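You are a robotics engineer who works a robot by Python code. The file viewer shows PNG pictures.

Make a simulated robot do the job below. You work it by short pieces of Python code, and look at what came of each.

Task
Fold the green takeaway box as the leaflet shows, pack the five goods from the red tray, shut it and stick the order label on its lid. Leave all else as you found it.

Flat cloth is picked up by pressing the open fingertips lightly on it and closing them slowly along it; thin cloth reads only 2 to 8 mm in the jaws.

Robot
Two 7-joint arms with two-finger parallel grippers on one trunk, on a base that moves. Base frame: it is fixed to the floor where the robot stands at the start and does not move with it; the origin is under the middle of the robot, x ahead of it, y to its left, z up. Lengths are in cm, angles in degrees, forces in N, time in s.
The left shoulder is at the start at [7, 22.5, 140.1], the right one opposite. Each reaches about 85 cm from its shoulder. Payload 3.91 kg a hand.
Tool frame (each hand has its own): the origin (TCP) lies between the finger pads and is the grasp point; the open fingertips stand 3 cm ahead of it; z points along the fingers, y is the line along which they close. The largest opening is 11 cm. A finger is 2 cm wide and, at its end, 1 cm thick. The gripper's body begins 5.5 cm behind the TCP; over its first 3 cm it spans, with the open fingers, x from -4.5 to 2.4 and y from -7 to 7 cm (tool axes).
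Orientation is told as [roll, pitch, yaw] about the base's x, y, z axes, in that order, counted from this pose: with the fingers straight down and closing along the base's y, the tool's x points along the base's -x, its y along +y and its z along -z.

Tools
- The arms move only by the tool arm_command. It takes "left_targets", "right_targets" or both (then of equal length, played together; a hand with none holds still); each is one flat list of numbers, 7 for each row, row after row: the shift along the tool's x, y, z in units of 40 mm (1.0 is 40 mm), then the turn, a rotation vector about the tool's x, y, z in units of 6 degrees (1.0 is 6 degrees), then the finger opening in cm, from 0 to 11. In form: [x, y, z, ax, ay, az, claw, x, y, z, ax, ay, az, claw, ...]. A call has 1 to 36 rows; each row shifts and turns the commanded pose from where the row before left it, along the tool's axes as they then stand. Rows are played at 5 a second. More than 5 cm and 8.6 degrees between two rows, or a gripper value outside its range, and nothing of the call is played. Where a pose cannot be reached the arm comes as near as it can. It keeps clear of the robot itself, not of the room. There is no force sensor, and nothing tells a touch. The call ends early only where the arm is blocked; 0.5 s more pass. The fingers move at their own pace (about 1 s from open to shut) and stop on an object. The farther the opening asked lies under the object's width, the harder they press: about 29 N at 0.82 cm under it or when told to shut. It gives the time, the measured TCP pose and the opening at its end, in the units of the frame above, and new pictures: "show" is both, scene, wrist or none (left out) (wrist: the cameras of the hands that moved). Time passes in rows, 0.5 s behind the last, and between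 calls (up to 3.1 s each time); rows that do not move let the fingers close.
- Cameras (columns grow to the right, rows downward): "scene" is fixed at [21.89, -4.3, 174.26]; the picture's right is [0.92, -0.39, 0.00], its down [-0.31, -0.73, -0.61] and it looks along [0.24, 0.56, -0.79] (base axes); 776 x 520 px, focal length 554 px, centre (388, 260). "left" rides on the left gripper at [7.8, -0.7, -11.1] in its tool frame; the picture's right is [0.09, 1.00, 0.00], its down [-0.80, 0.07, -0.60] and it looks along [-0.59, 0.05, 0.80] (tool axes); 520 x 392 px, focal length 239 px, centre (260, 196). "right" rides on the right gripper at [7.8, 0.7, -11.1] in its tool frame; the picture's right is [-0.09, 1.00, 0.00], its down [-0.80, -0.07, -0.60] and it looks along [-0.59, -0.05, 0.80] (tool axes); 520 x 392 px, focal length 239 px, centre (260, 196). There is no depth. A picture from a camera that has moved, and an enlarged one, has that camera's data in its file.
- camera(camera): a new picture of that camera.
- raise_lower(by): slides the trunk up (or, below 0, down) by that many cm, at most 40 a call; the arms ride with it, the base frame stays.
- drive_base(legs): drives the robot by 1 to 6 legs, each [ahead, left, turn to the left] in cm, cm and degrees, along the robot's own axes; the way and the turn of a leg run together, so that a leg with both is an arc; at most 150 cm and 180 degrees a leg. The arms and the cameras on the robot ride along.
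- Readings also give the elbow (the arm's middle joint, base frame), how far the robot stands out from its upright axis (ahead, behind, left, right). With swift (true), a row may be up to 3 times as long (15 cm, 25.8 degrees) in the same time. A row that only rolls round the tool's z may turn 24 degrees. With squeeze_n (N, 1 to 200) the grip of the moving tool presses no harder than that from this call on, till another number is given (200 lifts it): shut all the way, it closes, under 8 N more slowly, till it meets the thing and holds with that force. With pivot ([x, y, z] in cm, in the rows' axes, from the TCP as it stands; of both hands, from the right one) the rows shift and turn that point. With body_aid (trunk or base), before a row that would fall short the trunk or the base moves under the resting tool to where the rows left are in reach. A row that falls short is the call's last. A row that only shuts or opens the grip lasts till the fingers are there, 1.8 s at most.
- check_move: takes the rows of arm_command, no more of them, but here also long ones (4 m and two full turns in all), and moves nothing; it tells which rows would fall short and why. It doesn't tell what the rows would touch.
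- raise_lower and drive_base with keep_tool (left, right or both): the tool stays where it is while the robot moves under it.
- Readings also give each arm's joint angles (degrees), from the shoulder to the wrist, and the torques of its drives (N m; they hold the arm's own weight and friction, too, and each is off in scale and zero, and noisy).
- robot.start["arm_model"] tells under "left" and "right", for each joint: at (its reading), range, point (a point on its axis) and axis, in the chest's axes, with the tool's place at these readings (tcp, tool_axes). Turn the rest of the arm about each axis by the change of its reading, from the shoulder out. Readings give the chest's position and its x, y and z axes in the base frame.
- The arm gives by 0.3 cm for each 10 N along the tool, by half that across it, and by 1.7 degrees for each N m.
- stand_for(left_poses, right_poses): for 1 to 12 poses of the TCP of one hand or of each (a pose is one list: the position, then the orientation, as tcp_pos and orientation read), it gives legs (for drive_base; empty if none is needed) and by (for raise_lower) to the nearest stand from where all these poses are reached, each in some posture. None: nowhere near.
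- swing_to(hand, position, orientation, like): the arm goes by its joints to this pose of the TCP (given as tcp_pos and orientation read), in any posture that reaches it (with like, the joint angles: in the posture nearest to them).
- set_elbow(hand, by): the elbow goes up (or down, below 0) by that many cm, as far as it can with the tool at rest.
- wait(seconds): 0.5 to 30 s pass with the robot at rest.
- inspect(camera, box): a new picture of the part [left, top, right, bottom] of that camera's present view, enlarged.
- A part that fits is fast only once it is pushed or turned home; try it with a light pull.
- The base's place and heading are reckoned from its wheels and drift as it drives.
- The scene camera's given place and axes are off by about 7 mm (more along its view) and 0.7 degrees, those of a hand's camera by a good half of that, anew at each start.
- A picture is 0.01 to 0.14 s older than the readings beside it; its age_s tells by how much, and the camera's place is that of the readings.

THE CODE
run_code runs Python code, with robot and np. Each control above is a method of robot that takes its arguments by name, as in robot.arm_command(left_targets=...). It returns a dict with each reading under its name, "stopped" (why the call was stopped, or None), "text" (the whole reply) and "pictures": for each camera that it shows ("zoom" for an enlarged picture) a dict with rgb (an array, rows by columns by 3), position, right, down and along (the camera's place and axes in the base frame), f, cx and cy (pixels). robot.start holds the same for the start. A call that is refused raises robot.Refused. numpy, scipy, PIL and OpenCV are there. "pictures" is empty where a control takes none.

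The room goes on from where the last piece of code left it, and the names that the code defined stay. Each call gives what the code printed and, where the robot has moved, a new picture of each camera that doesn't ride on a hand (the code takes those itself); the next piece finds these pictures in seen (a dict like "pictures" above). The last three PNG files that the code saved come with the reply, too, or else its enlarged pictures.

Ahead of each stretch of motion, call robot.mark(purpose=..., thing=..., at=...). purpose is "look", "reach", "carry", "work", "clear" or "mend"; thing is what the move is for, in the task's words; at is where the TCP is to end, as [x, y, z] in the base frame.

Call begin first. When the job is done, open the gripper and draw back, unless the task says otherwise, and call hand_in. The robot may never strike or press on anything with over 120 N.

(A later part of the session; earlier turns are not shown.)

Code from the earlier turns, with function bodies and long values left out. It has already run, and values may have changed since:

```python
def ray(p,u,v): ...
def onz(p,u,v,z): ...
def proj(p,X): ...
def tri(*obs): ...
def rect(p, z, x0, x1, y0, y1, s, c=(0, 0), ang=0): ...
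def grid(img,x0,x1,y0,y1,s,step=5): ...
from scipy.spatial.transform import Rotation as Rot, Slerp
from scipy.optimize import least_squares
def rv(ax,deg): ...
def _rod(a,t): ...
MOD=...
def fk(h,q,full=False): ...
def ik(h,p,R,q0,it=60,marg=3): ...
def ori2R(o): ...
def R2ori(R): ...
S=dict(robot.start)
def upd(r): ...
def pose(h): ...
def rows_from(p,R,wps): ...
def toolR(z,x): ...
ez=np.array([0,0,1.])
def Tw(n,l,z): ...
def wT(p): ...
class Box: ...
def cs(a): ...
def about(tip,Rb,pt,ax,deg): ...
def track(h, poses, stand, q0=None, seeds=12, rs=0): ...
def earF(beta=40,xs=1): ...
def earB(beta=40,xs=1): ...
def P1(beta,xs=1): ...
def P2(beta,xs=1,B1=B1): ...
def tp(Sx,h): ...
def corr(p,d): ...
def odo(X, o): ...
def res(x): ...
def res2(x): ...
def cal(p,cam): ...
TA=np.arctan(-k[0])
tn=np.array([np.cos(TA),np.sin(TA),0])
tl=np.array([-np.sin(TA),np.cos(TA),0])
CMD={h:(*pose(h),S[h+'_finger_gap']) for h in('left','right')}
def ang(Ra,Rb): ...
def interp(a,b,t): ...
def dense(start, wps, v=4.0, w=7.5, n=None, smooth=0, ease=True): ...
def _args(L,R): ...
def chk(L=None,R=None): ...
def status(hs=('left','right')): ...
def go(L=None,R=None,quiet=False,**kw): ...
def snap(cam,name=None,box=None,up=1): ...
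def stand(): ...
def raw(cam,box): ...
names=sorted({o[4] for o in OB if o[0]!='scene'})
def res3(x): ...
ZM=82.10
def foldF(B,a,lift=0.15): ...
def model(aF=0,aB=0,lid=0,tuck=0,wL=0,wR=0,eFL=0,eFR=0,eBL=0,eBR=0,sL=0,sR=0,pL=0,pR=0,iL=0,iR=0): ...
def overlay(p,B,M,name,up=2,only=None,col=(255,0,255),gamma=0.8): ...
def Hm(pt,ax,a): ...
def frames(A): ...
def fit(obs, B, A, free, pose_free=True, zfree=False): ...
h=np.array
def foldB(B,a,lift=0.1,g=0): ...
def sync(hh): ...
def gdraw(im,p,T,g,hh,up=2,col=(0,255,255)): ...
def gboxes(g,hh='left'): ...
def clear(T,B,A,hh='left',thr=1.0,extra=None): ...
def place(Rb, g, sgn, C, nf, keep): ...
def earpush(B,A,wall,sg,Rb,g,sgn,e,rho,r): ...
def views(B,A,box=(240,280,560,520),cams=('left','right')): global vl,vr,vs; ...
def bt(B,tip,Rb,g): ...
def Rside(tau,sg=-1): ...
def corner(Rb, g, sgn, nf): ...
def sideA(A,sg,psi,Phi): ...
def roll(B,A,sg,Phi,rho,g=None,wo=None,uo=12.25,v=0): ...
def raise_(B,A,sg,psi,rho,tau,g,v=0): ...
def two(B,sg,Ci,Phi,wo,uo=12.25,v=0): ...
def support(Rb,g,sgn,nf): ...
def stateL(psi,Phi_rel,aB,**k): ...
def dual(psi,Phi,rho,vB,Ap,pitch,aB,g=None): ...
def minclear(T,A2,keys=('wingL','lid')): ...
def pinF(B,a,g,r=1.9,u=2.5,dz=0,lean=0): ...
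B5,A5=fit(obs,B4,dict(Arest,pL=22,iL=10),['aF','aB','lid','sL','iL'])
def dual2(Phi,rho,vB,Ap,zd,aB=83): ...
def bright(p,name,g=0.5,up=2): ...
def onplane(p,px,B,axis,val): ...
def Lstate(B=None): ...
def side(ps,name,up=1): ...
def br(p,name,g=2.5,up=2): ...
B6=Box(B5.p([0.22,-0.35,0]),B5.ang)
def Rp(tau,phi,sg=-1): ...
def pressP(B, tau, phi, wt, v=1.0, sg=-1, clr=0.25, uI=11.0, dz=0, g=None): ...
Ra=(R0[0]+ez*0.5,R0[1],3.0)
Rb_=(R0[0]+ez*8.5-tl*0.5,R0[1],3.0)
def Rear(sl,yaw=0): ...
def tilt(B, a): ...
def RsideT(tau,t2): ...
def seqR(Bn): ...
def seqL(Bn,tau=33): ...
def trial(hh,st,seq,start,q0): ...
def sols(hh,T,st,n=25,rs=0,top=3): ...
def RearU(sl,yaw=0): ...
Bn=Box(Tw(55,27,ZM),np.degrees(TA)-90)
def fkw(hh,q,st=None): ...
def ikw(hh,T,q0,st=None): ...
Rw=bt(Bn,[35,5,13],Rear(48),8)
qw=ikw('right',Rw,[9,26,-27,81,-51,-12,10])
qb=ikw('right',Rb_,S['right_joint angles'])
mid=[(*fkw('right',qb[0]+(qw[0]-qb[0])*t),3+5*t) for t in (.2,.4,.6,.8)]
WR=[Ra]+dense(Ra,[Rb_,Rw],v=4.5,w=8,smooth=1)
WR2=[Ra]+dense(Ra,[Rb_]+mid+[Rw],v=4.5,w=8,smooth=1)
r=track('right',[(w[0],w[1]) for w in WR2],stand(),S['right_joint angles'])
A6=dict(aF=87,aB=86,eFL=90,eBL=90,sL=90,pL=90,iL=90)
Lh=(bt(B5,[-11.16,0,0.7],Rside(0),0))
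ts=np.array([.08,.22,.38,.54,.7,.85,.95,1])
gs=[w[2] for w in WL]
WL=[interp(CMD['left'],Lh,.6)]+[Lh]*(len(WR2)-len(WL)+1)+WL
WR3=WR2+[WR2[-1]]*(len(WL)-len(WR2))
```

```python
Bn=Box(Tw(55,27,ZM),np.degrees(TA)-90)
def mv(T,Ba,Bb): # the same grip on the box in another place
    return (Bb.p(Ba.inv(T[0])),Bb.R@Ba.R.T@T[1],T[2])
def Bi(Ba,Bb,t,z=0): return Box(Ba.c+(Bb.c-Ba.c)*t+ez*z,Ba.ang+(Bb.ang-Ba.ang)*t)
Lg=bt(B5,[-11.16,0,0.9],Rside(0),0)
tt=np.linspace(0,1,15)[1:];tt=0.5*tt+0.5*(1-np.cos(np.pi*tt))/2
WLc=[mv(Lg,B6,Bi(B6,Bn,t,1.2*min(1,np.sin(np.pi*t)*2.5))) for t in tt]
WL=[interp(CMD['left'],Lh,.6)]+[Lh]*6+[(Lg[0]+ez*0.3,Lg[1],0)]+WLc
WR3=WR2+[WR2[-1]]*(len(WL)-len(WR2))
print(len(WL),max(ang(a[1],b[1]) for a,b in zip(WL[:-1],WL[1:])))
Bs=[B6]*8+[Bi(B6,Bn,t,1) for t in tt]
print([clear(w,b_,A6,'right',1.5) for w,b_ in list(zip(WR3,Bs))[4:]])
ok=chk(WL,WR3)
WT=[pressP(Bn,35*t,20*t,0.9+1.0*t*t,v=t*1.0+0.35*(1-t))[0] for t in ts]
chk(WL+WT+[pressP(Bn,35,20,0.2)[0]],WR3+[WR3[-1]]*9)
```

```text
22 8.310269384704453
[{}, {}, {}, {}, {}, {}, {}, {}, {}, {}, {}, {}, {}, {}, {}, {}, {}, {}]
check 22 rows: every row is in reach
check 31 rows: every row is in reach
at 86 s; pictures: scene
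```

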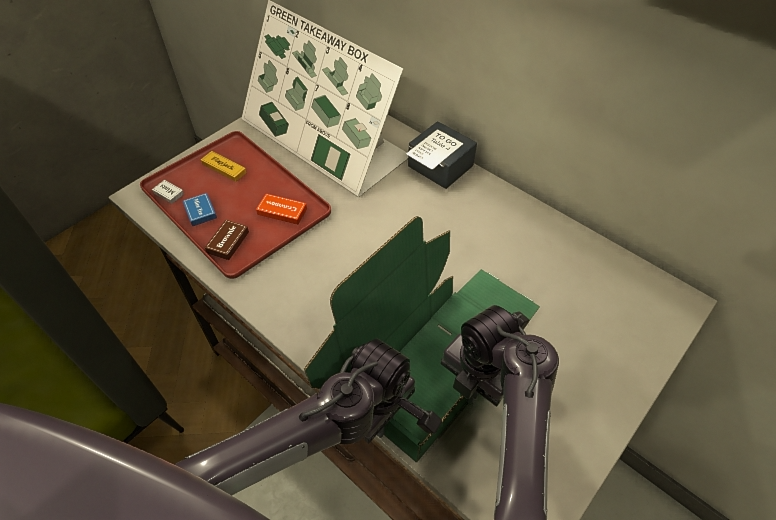

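```python
robot.mark(purpose='carry',thing='green takeaway box: turn it so that its front faces the robot',at=WL[-1][0].tolist())
go(WL,WR3);print(Lstate(Bn))
a=snap('left','a.png',None,2);b=snap('right','b.png',None,2);c=snap('scene','c.png',[230,190,560,450])
```

```text
t 91.7
Traceback (most recent call last):
  File "code25", line 52, in go
    if not quiet: print('t',S['clock']);status(a)
                                        ~~~~~~^^^
  File "code25", line 38, in status
    p,R=pose(h);print(h,'T',wT(p),'err(tool)',R.T@(p-CMD[h][0]),round(ang(R,CMD[h][1]),1),'gap',S[h+'_finger_gap'],'q',np.round(S[h+'_joint angles']),'tau',S[h+'_joint torques'])
        ~~~~^^^
  File "code14", line 7, in pose
    def pose(h): return np.array(S[h+'_tcp_pos'],float),ori2R(S[h+'_orientation'])
                                                        ~~~~~^^^^^^^^^^^^^^^^^^^^^
  File "code13", line 39, in ori2R
    def ori2R(o): return Rot.from_euler('xyz',o,degrees=True).as_matrix()@R0
                         ~~~~~~~~~~~~~~~~~~~~~~~~~~~~~~~~~~~~~~~~~~~~~~~~^~~
ValueError: setting an array element with a sequence. The requested array has an inhomogeneous shape after 1 dimensions. The detected shape was (3,) + inhomogeneous part.
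at 92 s; pictures: scene
```

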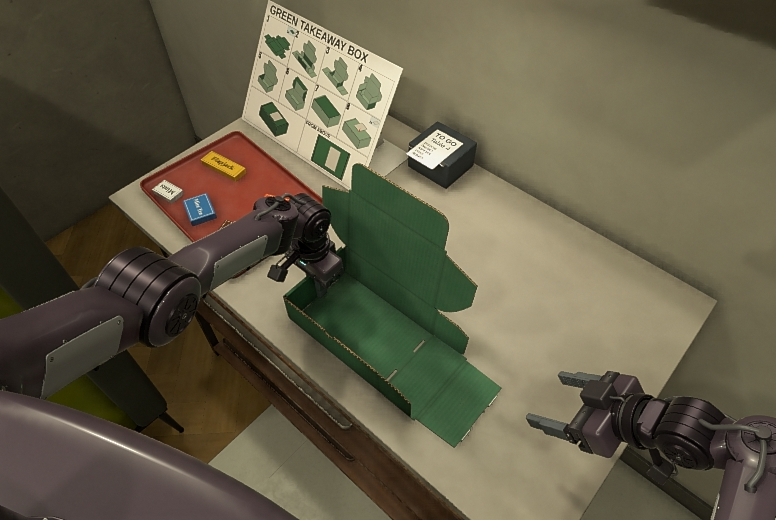

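```python
R0=np.diag([-1.,1,-1])
import types,dis
used=set()
for k_,f_ in list(globals().items()):
    if isinstance(f_,types.FunctionType) and f_.__globals__ is globals():
        def names(co):
            s=set(i.argval for i in dis.get_instructions(co) if i.opname=='LOAD_GLOBAL')
            for c_ in co.co_consts:
                if isinstance(c_,types.CodeType): s|=names(c_)
            return s
        used|=names(f_.__code__)
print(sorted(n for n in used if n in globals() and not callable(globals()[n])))
status();print(Lstate(Bn))
a=snap('left','a.png',None,2);b=snap('right','b.png',None,2);c=snap('scene','c.png',[250,230,550,460],2)
```

```text
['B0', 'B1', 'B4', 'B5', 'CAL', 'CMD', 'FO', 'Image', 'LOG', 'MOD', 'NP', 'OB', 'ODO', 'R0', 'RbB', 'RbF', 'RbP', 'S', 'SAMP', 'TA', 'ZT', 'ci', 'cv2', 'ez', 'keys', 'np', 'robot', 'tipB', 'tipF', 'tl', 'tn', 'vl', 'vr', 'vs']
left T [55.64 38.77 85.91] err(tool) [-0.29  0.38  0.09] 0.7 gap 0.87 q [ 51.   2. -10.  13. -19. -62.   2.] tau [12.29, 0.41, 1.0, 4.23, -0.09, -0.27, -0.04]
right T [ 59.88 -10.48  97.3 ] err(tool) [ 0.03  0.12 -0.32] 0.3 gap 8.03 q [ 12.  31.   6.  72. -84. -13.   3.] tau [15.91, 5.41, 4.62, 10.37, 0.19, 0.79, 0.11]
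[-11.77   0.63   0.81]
at 92 s; pictures: a.png, b.png, c.png
```

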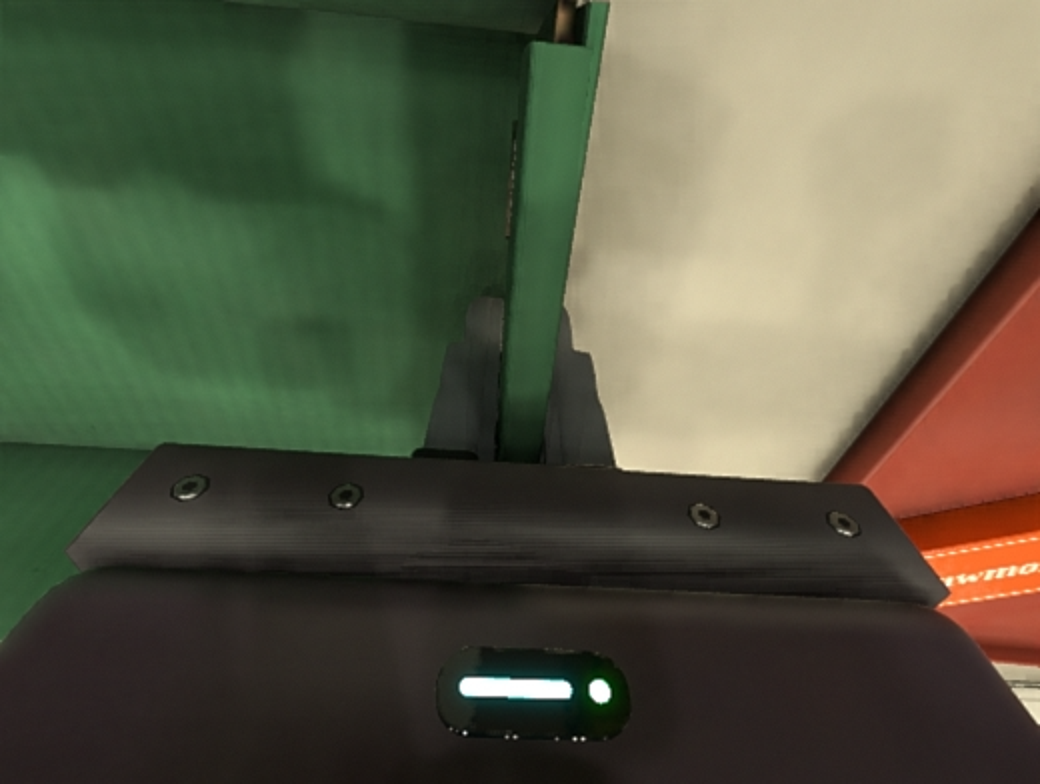

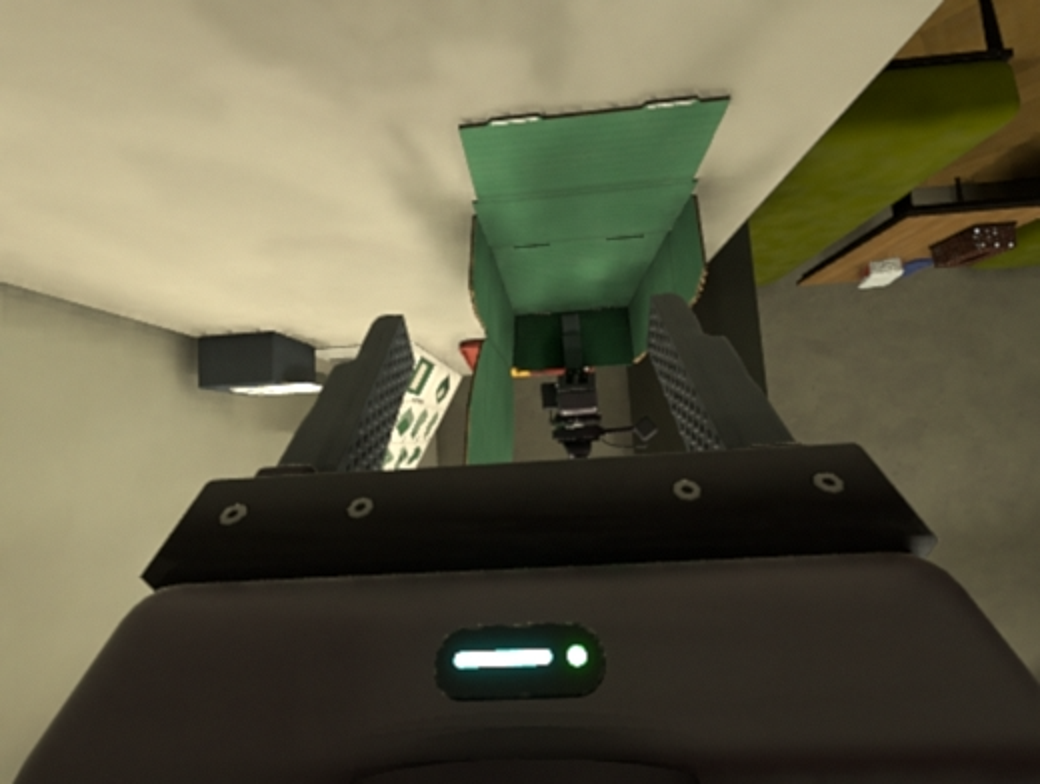

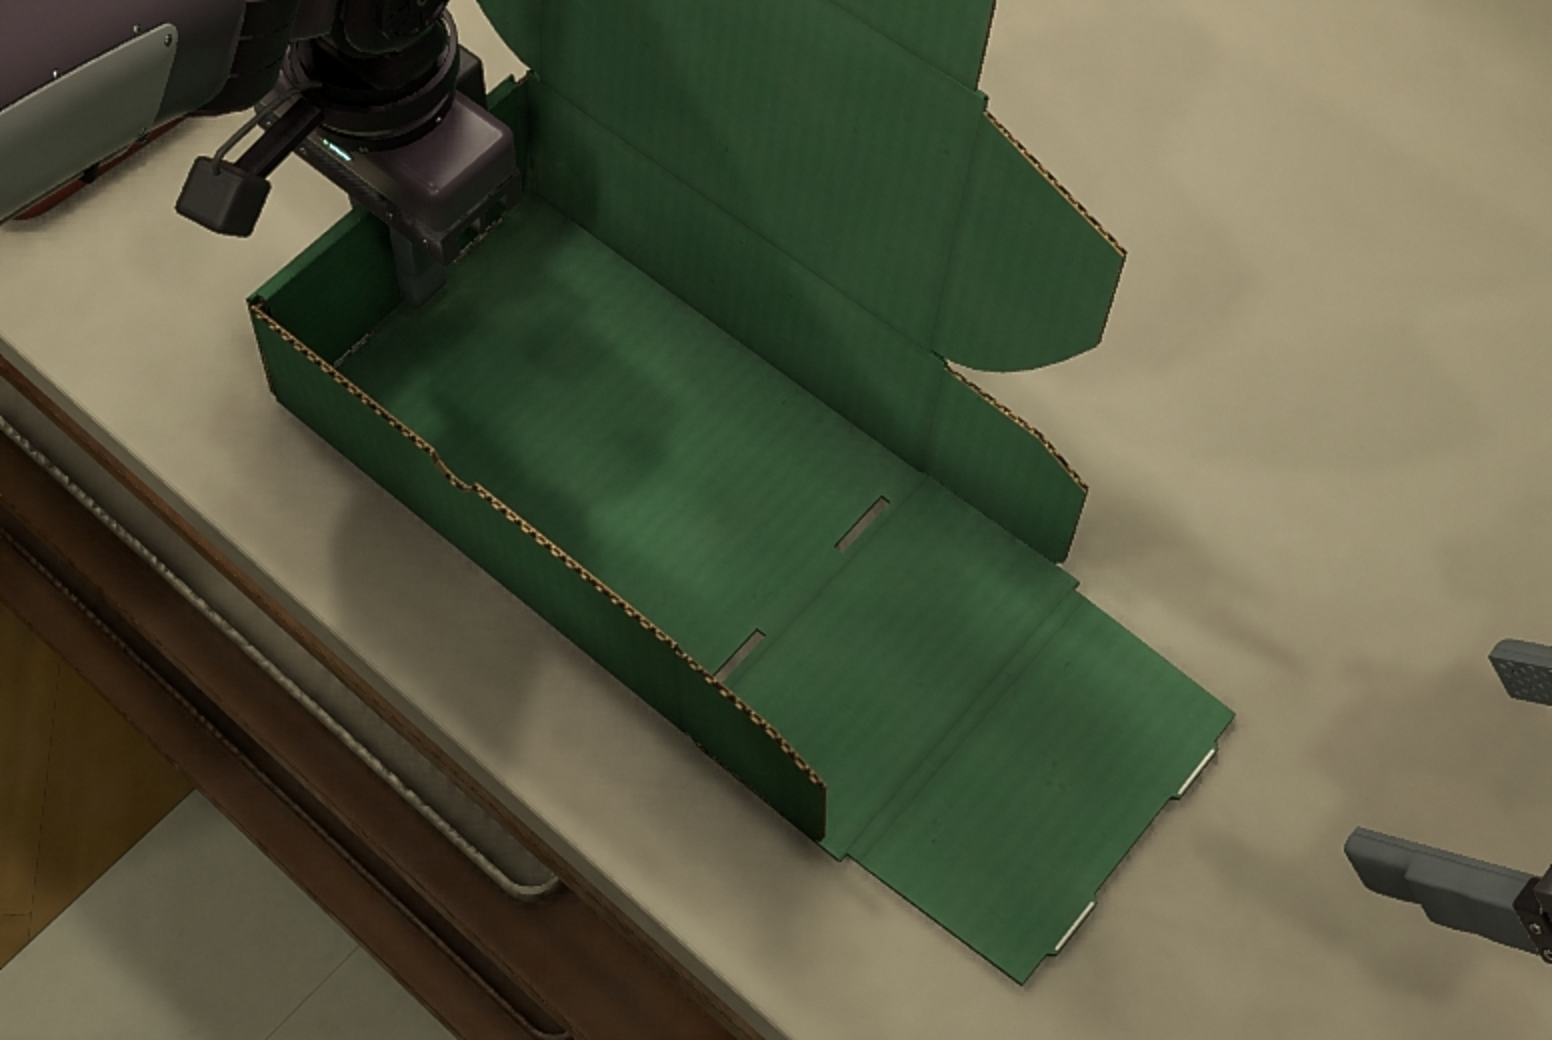

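```python
A7=dict(aF=88,aB=87,eFL=90,eBL=90,sL=90,pL=90,iL=90,lid=0)
obs=[(c,'innerR',(27.62,7.05,0),h([1235,714])/2),(c,'innerR',(27.62,-7.05,0),h([1023,984])/2),(c,'outerR',(19.55,7.73,0),h([1078,581])/2),(c,'outerR',(19.55,-7.73,0),h([840,860])/2),
 (c,'base',(10.95,5.62,.14),h([880,496])/2),(c,'base',(10.95,2.43,.14),h([835,547])/2),(c,'base',(10.95,-2.43,.14),h([756,629])/2),(c,'outerL',(-19.55,-7.73,0),h([250,301])/2),
 (b,'innerR',(27.62,7.05,0),h([460,127])/2),(b,'innerR',(27.62,-7.05,0),h([730,97])/2),(b,'outerR',(19.55,7.73,0),h([473,201])/2),(b,'outerR',(19.55,-7.73,0),h([697,180])/2),
 (a,'spineL',(-20.25,-7.35,-.14),h([533,42])/2),(a,'outerL',(-19.55,-7.73,-.14),h([606,3])/2)]
B7,A7=fit(obs,Bn,A7,[]);print(Lstate(B7))
zr=snap('right',None,[242,140,328,205]);br(zr,'a.png',3,2)
zs=snap('scene',None,[280,262,365,320]);br(zs,'b.png',3,1.5)
```

```text
T [55.54 27.27 82.1 ] ang-TA -89.18 {} res cm [-0.08  0.04 -0.12  0.05 -0.06  0.1  -0.07  0.04  0.   -0.02 -0.13  0.01 -0.01 -0.01 -0.13 -0.01 -0.25 -0.2  -0.21 -0.15 -0.23 -0.11 -0.19 -0.16
 -0.05 -0.01 -0.    0.05]
[-11.5    0.25   0.81]
at 92 s; pictures: a.png, b.png
```

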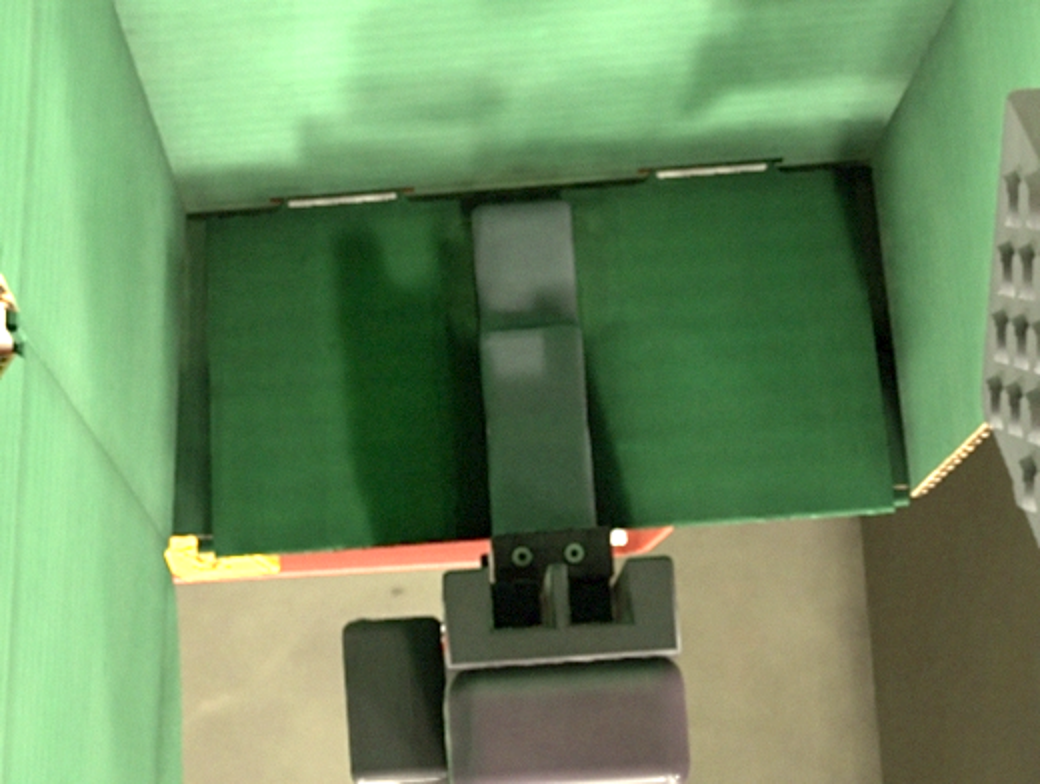

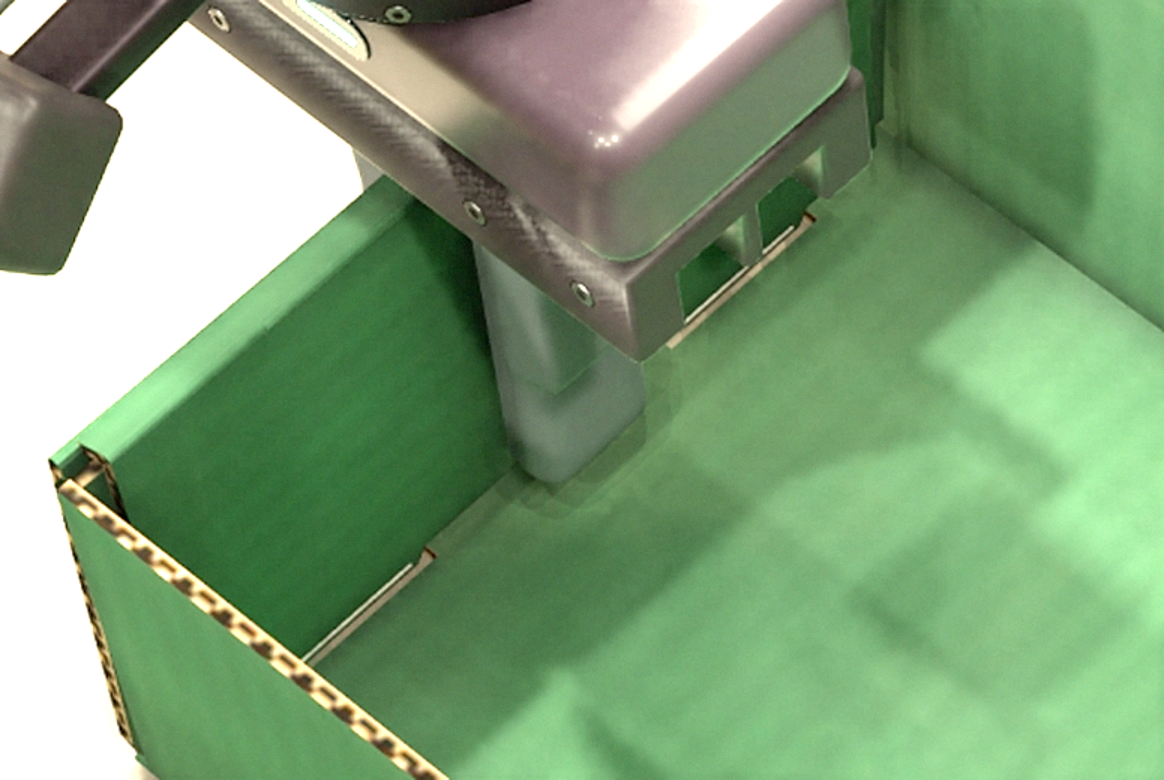

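```python
B7h=Box(B7.p([-0.12,0,0]),B7.ang)
WT=[pressP(B7h,35*t,20*t,0.85+1.05*t*t,v=t*1.0+0.25*(1-t))[0] for t in ts]
gs=[w[2] for w in WT];WT=[(w[0],w[1],gs[min(i+1,len(gs)-1)]) for i,w in enumerate(WT)]
WT=[(CMD['left'][0],CMD['left'][1],1.5)]+WT
Pd=lambda dz,g=0:pressP(B7h,35,20,1.5,dz=-dz,g=g)[0]
print(pressP(B7h,35,20,1.5)[1])
if chk(WT+[Pd(0),Pd(1.5)]):
    robot.mark(purpose='work',thing='left inner wall of the green box: press its top down so that the tabs drop into the slots',at=Pd(1.3)[0].tolist())
    go(WT);z1=snap('right',None,[242,140,328,205])
    go([Pd(-0.2),Pd(0),Pd(.45),Pd(.9),Pd(1.3)],squeeze_n=8);print(Lstate(B7h))
    z2=snap('right',None,[242,140,328,205]);br(z1,'a.png',3,2);br(z2,'b.png',3,2);zs=snap('scene',None,[280,262,365,320]);br(zs,'c.png',3,1.5)
```

```text
7.96987866227957
check 11 rows: every row is in reach
t 94.3
left T [54.55 39.11 87.45] err(tool) [ 0.07  0.25 -0.07] 0.6 gap 3.25 q [ 20.  21. -36.  67.  -2. -42.  14.] tau [8.03, 4.01, 4.83, 4.56, 0.68, 0.14, -0.12]
t 95.6
left T [55.25 39.07 86.94] err(tool) [-1.13  0.54 -0.63] 1.6 gap 3.12 q [ 22.  20. -36.  64.  -2. -42.  14.] tau [-1.13, 3.29, -0.38, -1.95, -1.24, -0.88, 0.19]
[-12.54   1.53   2.48]
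at 96 s; pictures: scene, a.png, b.png, c.png
```

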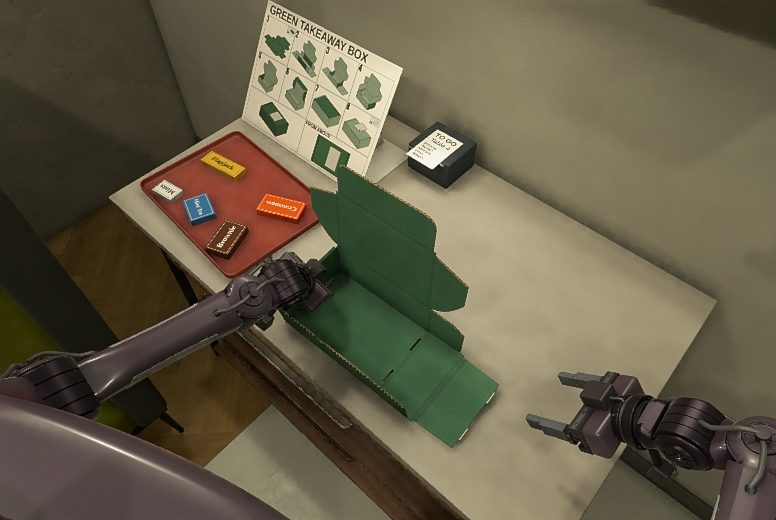

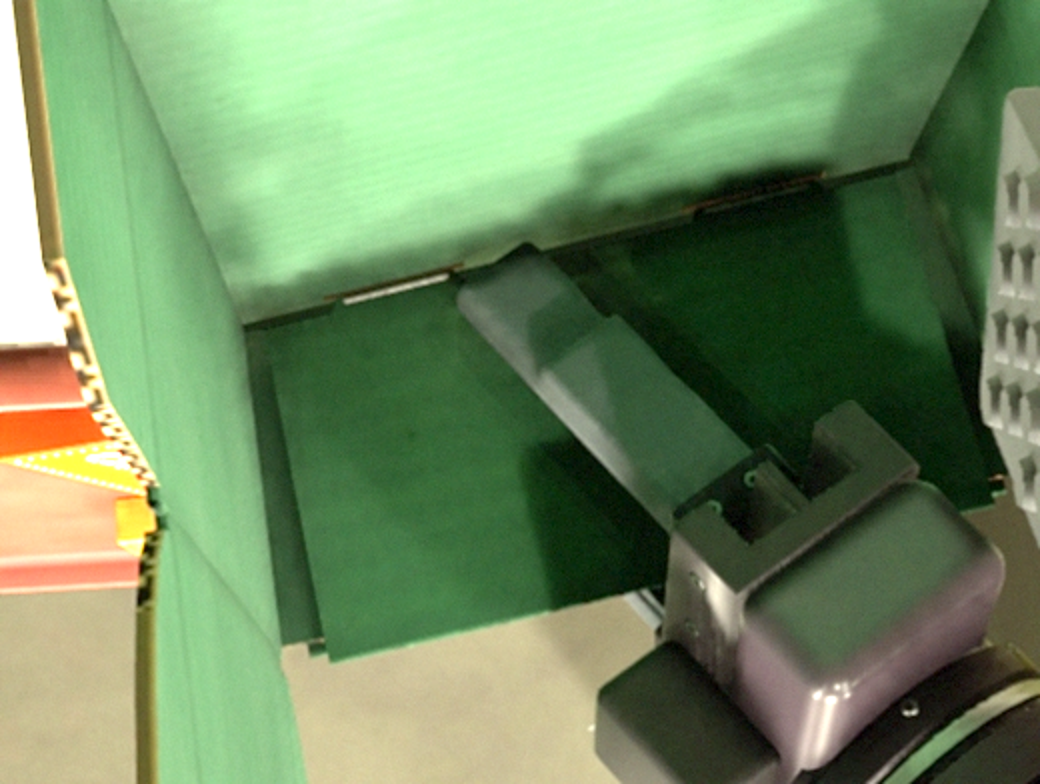

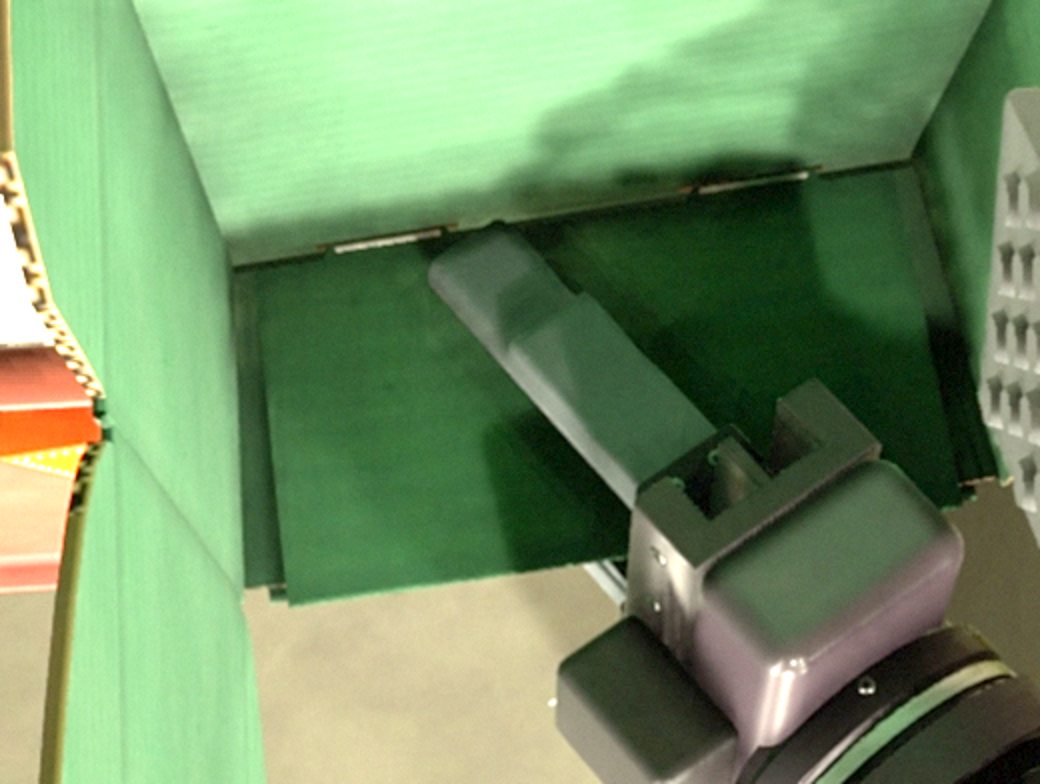

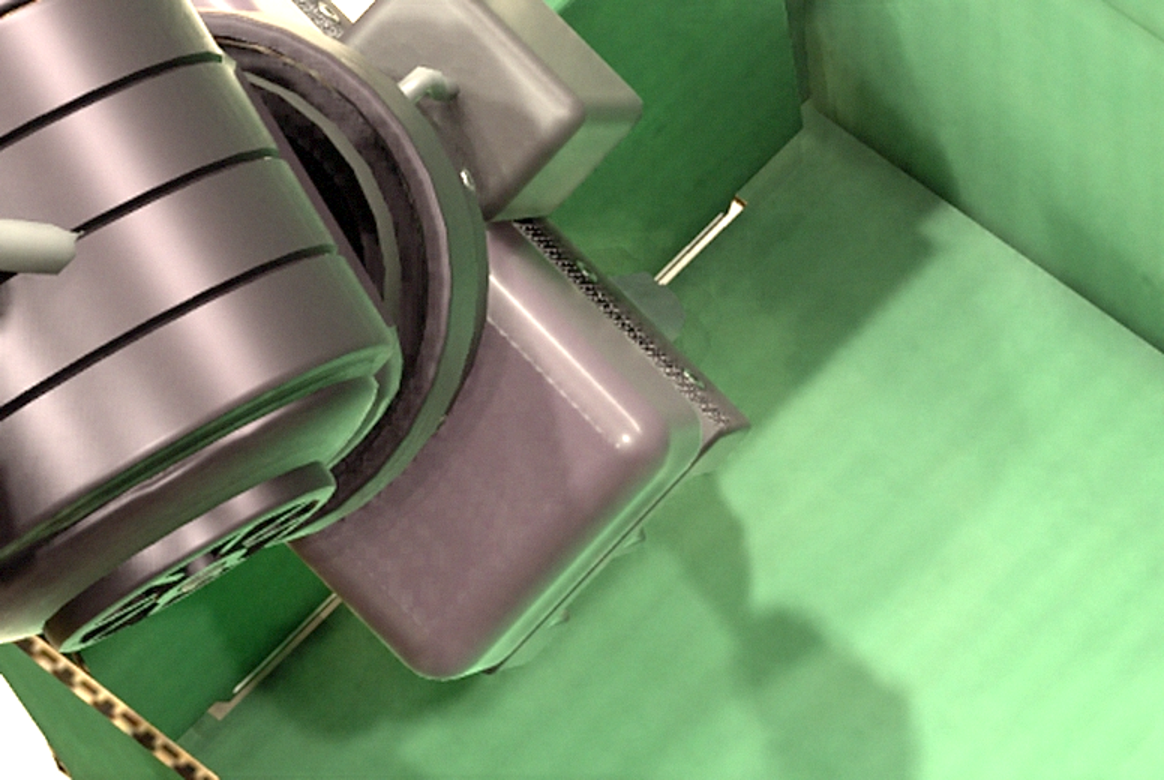

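```python
zs=snap('scene',None,[310,245,365,290]);br(zs,'a.png',3,1.5)
a=snap('left','b.png',None,2)
z3=snap('right',None,[255,150,300,195]);br(z3,'c.png',3,2)
```

```text
at 96 s; pictures: a.png, b.png, c.png
```

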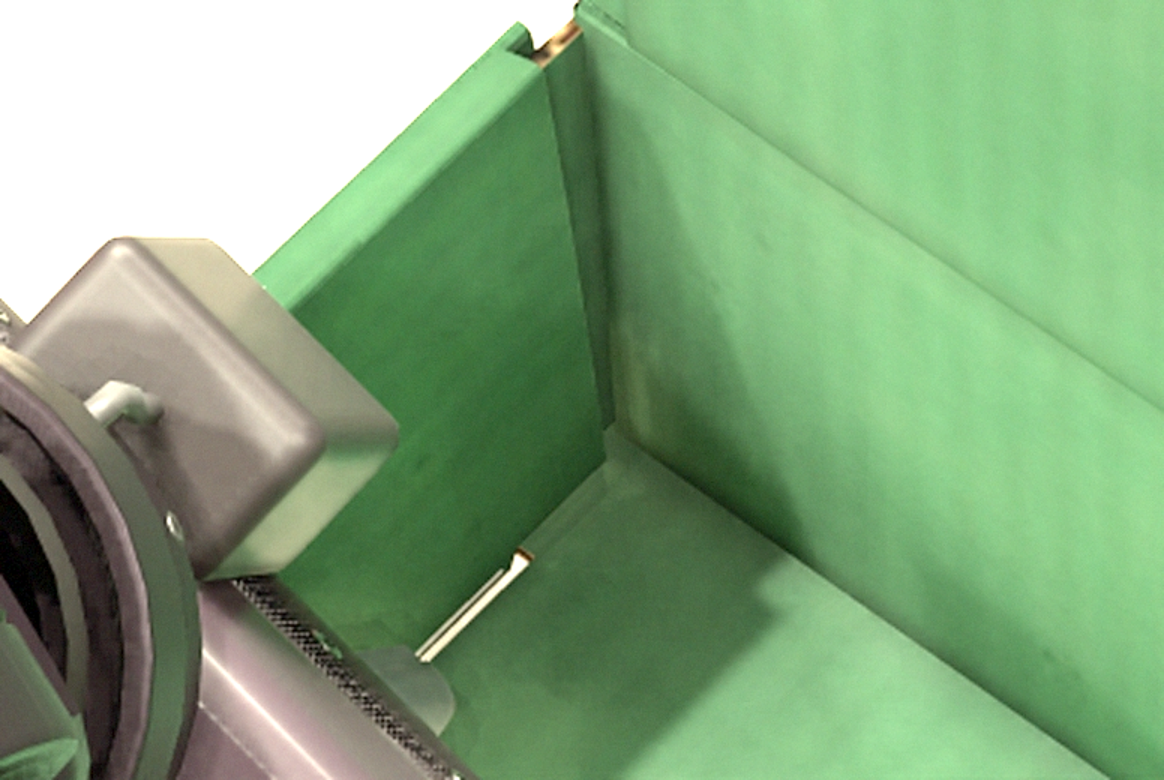

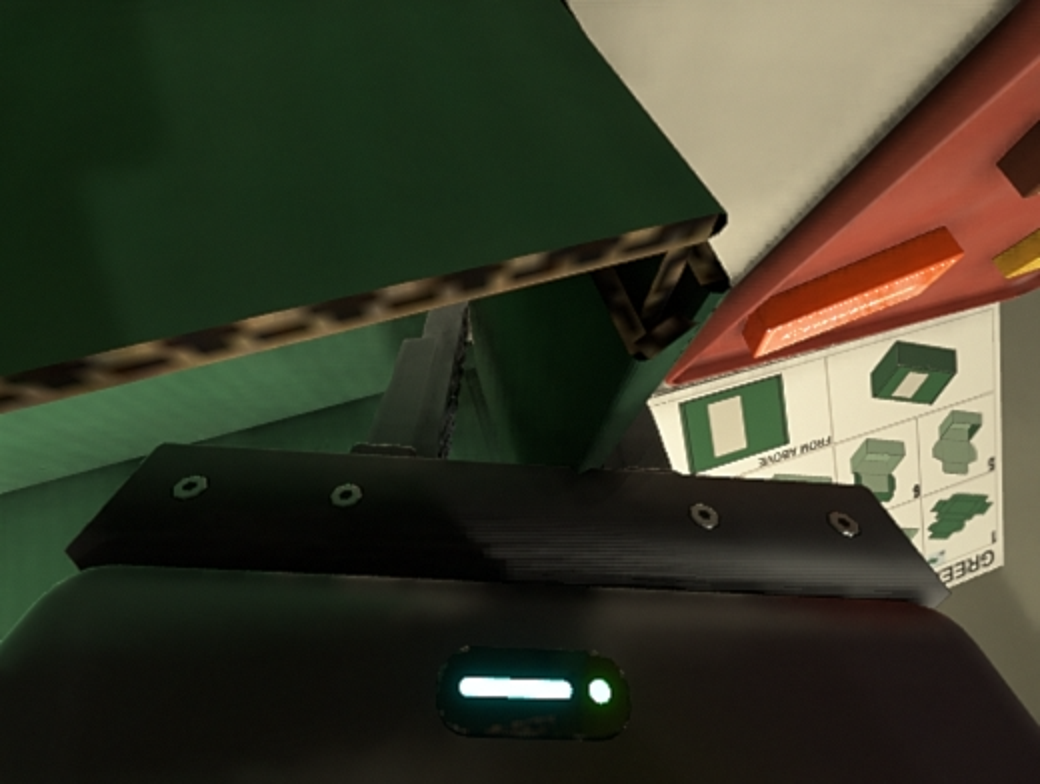

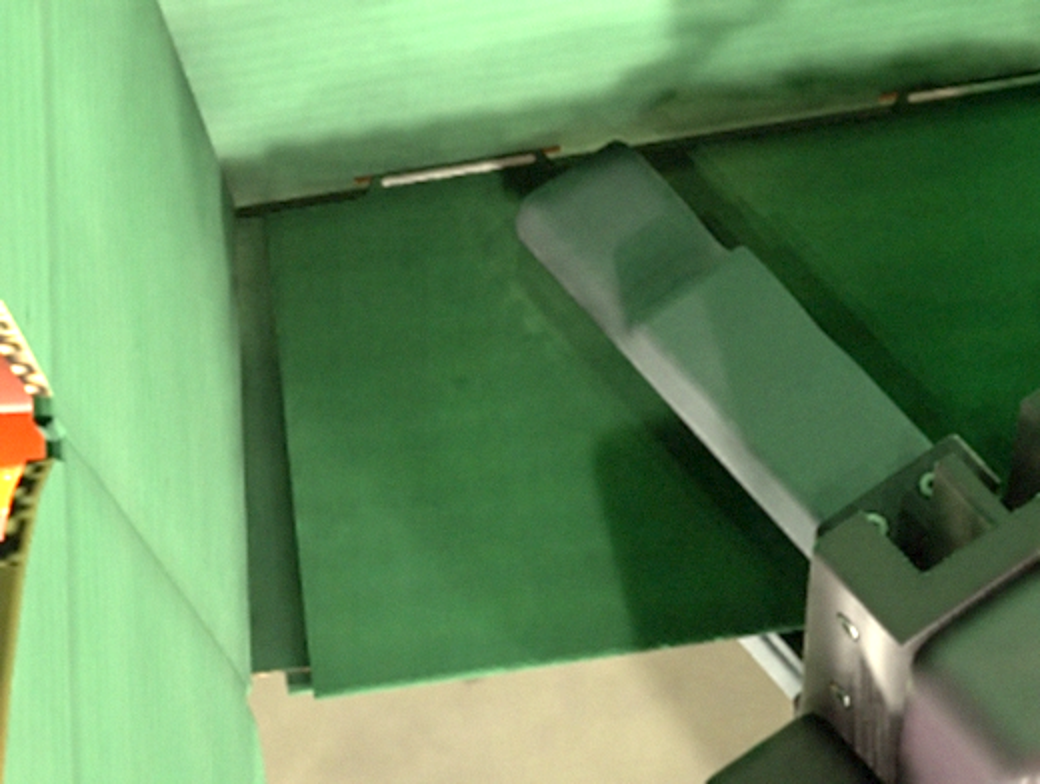

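```python
z4=snap('left',None,[280,95,390,178+60]);br(z4,'a.png',4,2)
cS=snap('scene','b.png',[250,230,550,460],2)
zR=snap('right',None,[235,140,345,222]);br(zR,'c.png',3,2)
```

```text
at 96 s; pictures: a.png, b.png, c.png
```

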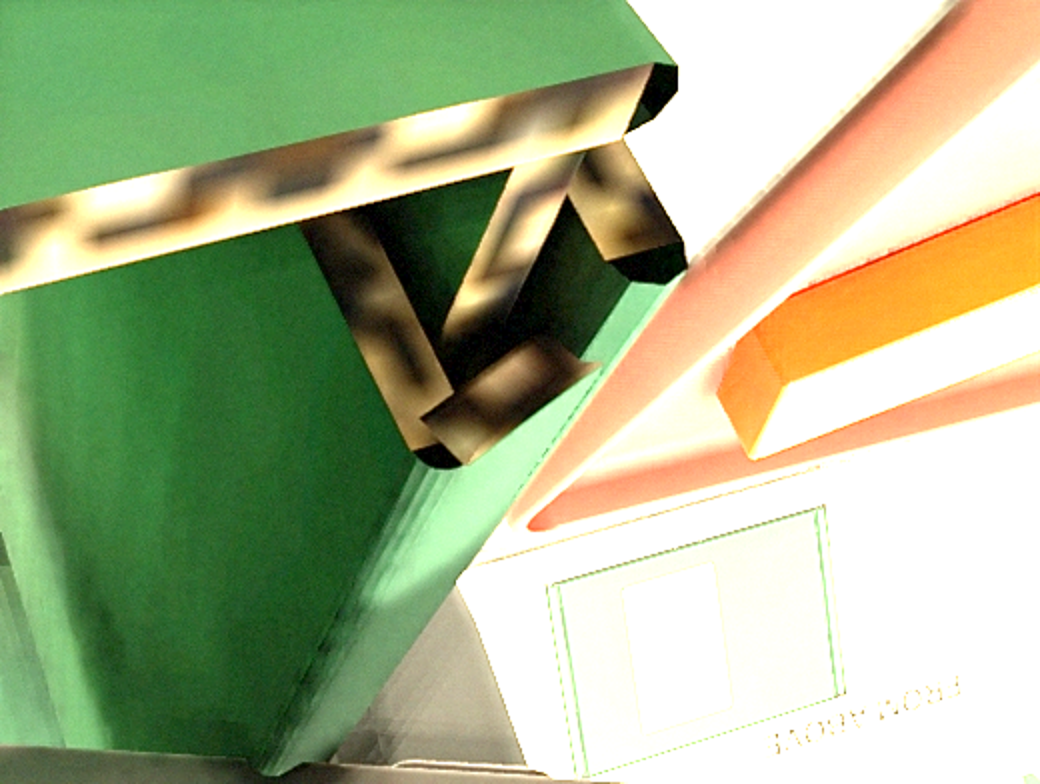

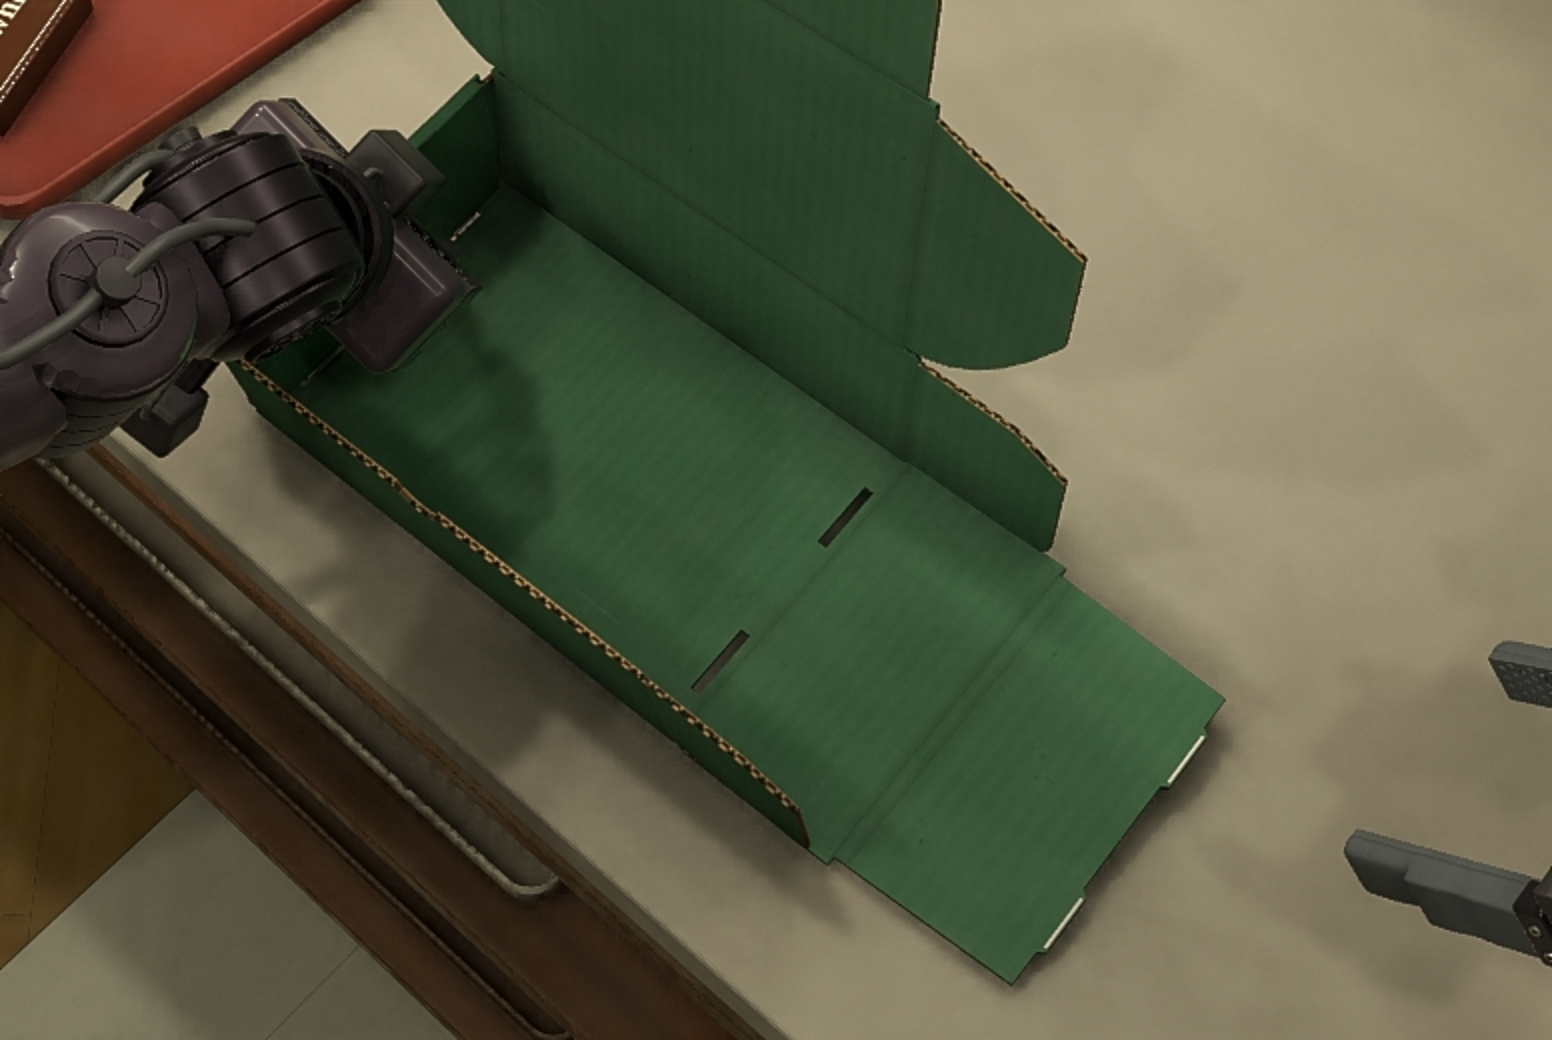

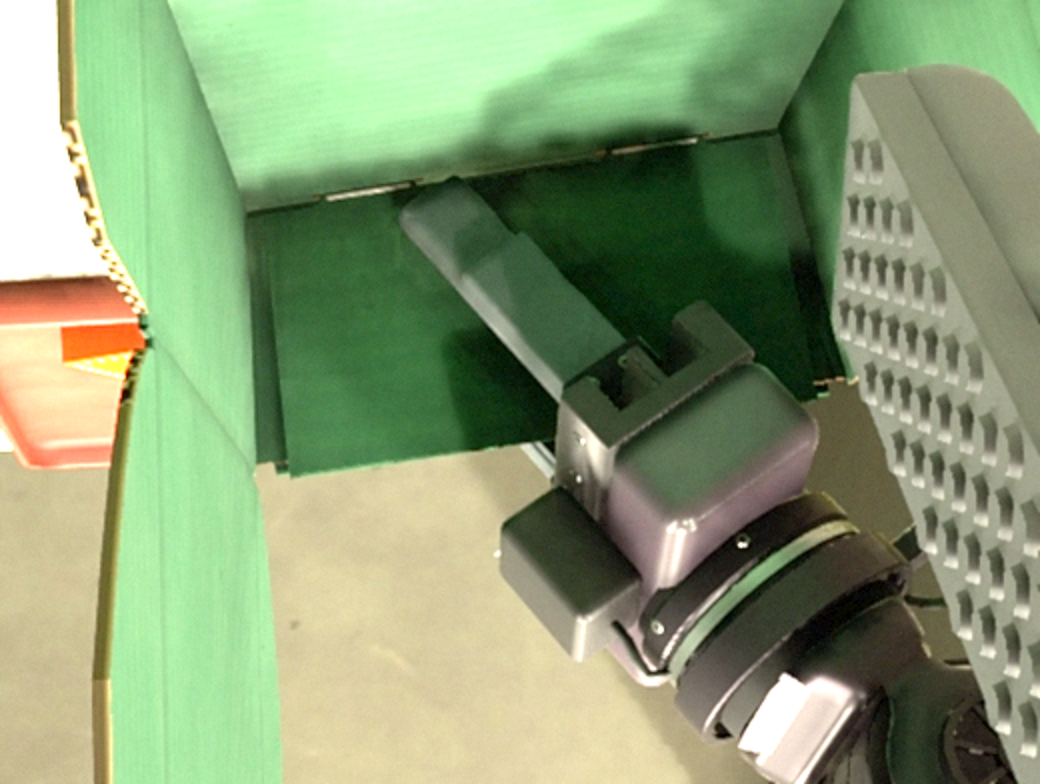

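```python
class Box6(Box):
    def __init__(s,c,R): s.c=np.array(c,float);s.R=np.array(R);s.ang=np.degrees(np.arctan2(R[1,0],R[0,0]))
def fit6(obs,B,A,free,camoff=()):
    def un(x):
        A2=dict(A);A2.update(zip(free,x[6:]));return Box6(B.c+x[:3],B.R@Rot.from_rotvec(np.radians(x[3:6])).as_matrix()),A2
    nf=6+len(free)
    def rs(x):
        B2,A2=un(x[:nf]);F=frames(A2);r=[]
        for p,k,q,px in obs:
            X=B2.p((F[k]@np.r_[q,1])[:3])
            for j,pp in enumerate(camoff):
                if p is pp: X=X+x[nf+3*j:nf+3*j+3]
            d=(X-p['position'])@p['along'];r+=list((proj(p,X)-px)*d/p['f']/(0.02 if d<12 else 0.08))
        return np.r_[r,(x[6:nf]-[A.get(k,0) for k in free])/60,x[nf:]/0.3]
    s_=least_squares(rs,np.r_[np.zeros(6),[A.get(k,0) for k in free],np.zeros(3*len(camoff))].astype(float),loss='soft_l1');B2,A2=un(s_.x[:nf])
    print('T',wT(B2.c),'rot',np.round(s_.x[3:6],1),{k:round(float(A2[k]),1) for k in free},'off',np.round(s_.x[nf:],2),'res',np.round(s_.fun[:2*len(obs)],1));return B2,A2
H2=lambda *a:h(a,float)/2
obs=[(cS,'innerR',(27.62,7.05,0),H2(1225,699)),(cS,'innerR',(27.62,-7.05,0),H2(1012,986)),(cS,'outerR',(19.55,7.73,0),H2(1065,570)),(cS,'outerR',(19.55,-7.73,0),H2(829,864)),
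 (cS,'base',(10.95,5.62,.14),H2(864,487)),(cS,'base',(10.95,2.43,.14),H2(818,541)),(cS,'base',(10.95,-2.43,.14),H2(740,630)),(cS,'base',(10.95,-5.62,.14),H2(691,686)),(cS,'base',(-10.95,5.62,.14),H2(481,214)),(cS,'base',(-10.95,-5.62,.14),H2(306,387)),(cS,'outerL',(-19.55,7.73,0),H2(477,78)),(cS,'earBR',(18.68,13.5,0),H2(1065,483)),
 (z4,'front',(-11.55,-15.21,-.14),H2(655,63)),(z4,'front',(-11.55,-15.21,.14),H2(625,135)),(z4,'outerL',(-19.55,-7.73,.14),H2(608,262)),(z4,'outerL',(-19.55,-7.73,-.14),H2(683,240)),
 (z4,'spineL',(-20.25,-7.35,-.14),H2(468,465)),(z4,'spineL',(-20.25,-7.35,.14),H2(420,415)),(z4,'spineL',(-19.55,-7.35,-.14),H2(600,368)),(z4,'innerL',(-20.25,-7.35,-.14),H2(410,452))]
B8,A8=fit6(obs,B7,dict(A7,sR=0),['aF','aB','sL','pL','iL','sR'],camoff=(z4,))
overlay(z4,B8,model(**A8),'a.png');overlay(zR,B8,model(**A8),'b.png')
F=frames(A8);print((F['innerL']@h([-27.92,4,0,1]))[:3],(F['innerL']@h([-20.25,4,0,1]))[:3],(F['spineL']@h([-19.55,4,0,1]))[:3])
```

```text
T [54.9  27.6  82.57] rot [ 4.8 -0.3  0.8] {'aF': 86.7, 'aB': 83.0, 'sL': 91.0, 'pL': 69.3, 'iL': 99.4, 'sR': 0.1} off [-0.05  0.27  0.06] res [-0.3  0.3 -0.4 -0.3  0.1 -0.4 -0.4  0.1  0.7 -0.4 -0.2  0.4  1.1 -0.5  0.1  1.1 -0.1 -0.1 -0.7  0.7  0.9 -0.3 -0.3 -0.3  0.4 -0.2 -0.6  0.2 -0.9
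  0.5  0.2  0.9  1.1  0.4 -1.  -1.5  4.5 -2.  -0.4  0.3]
[-9.53  4.    0.54] [-10.91   4.     8.08] [-11.57   4.     7.85]
at 96 s; pictures: a.png, b.png
```

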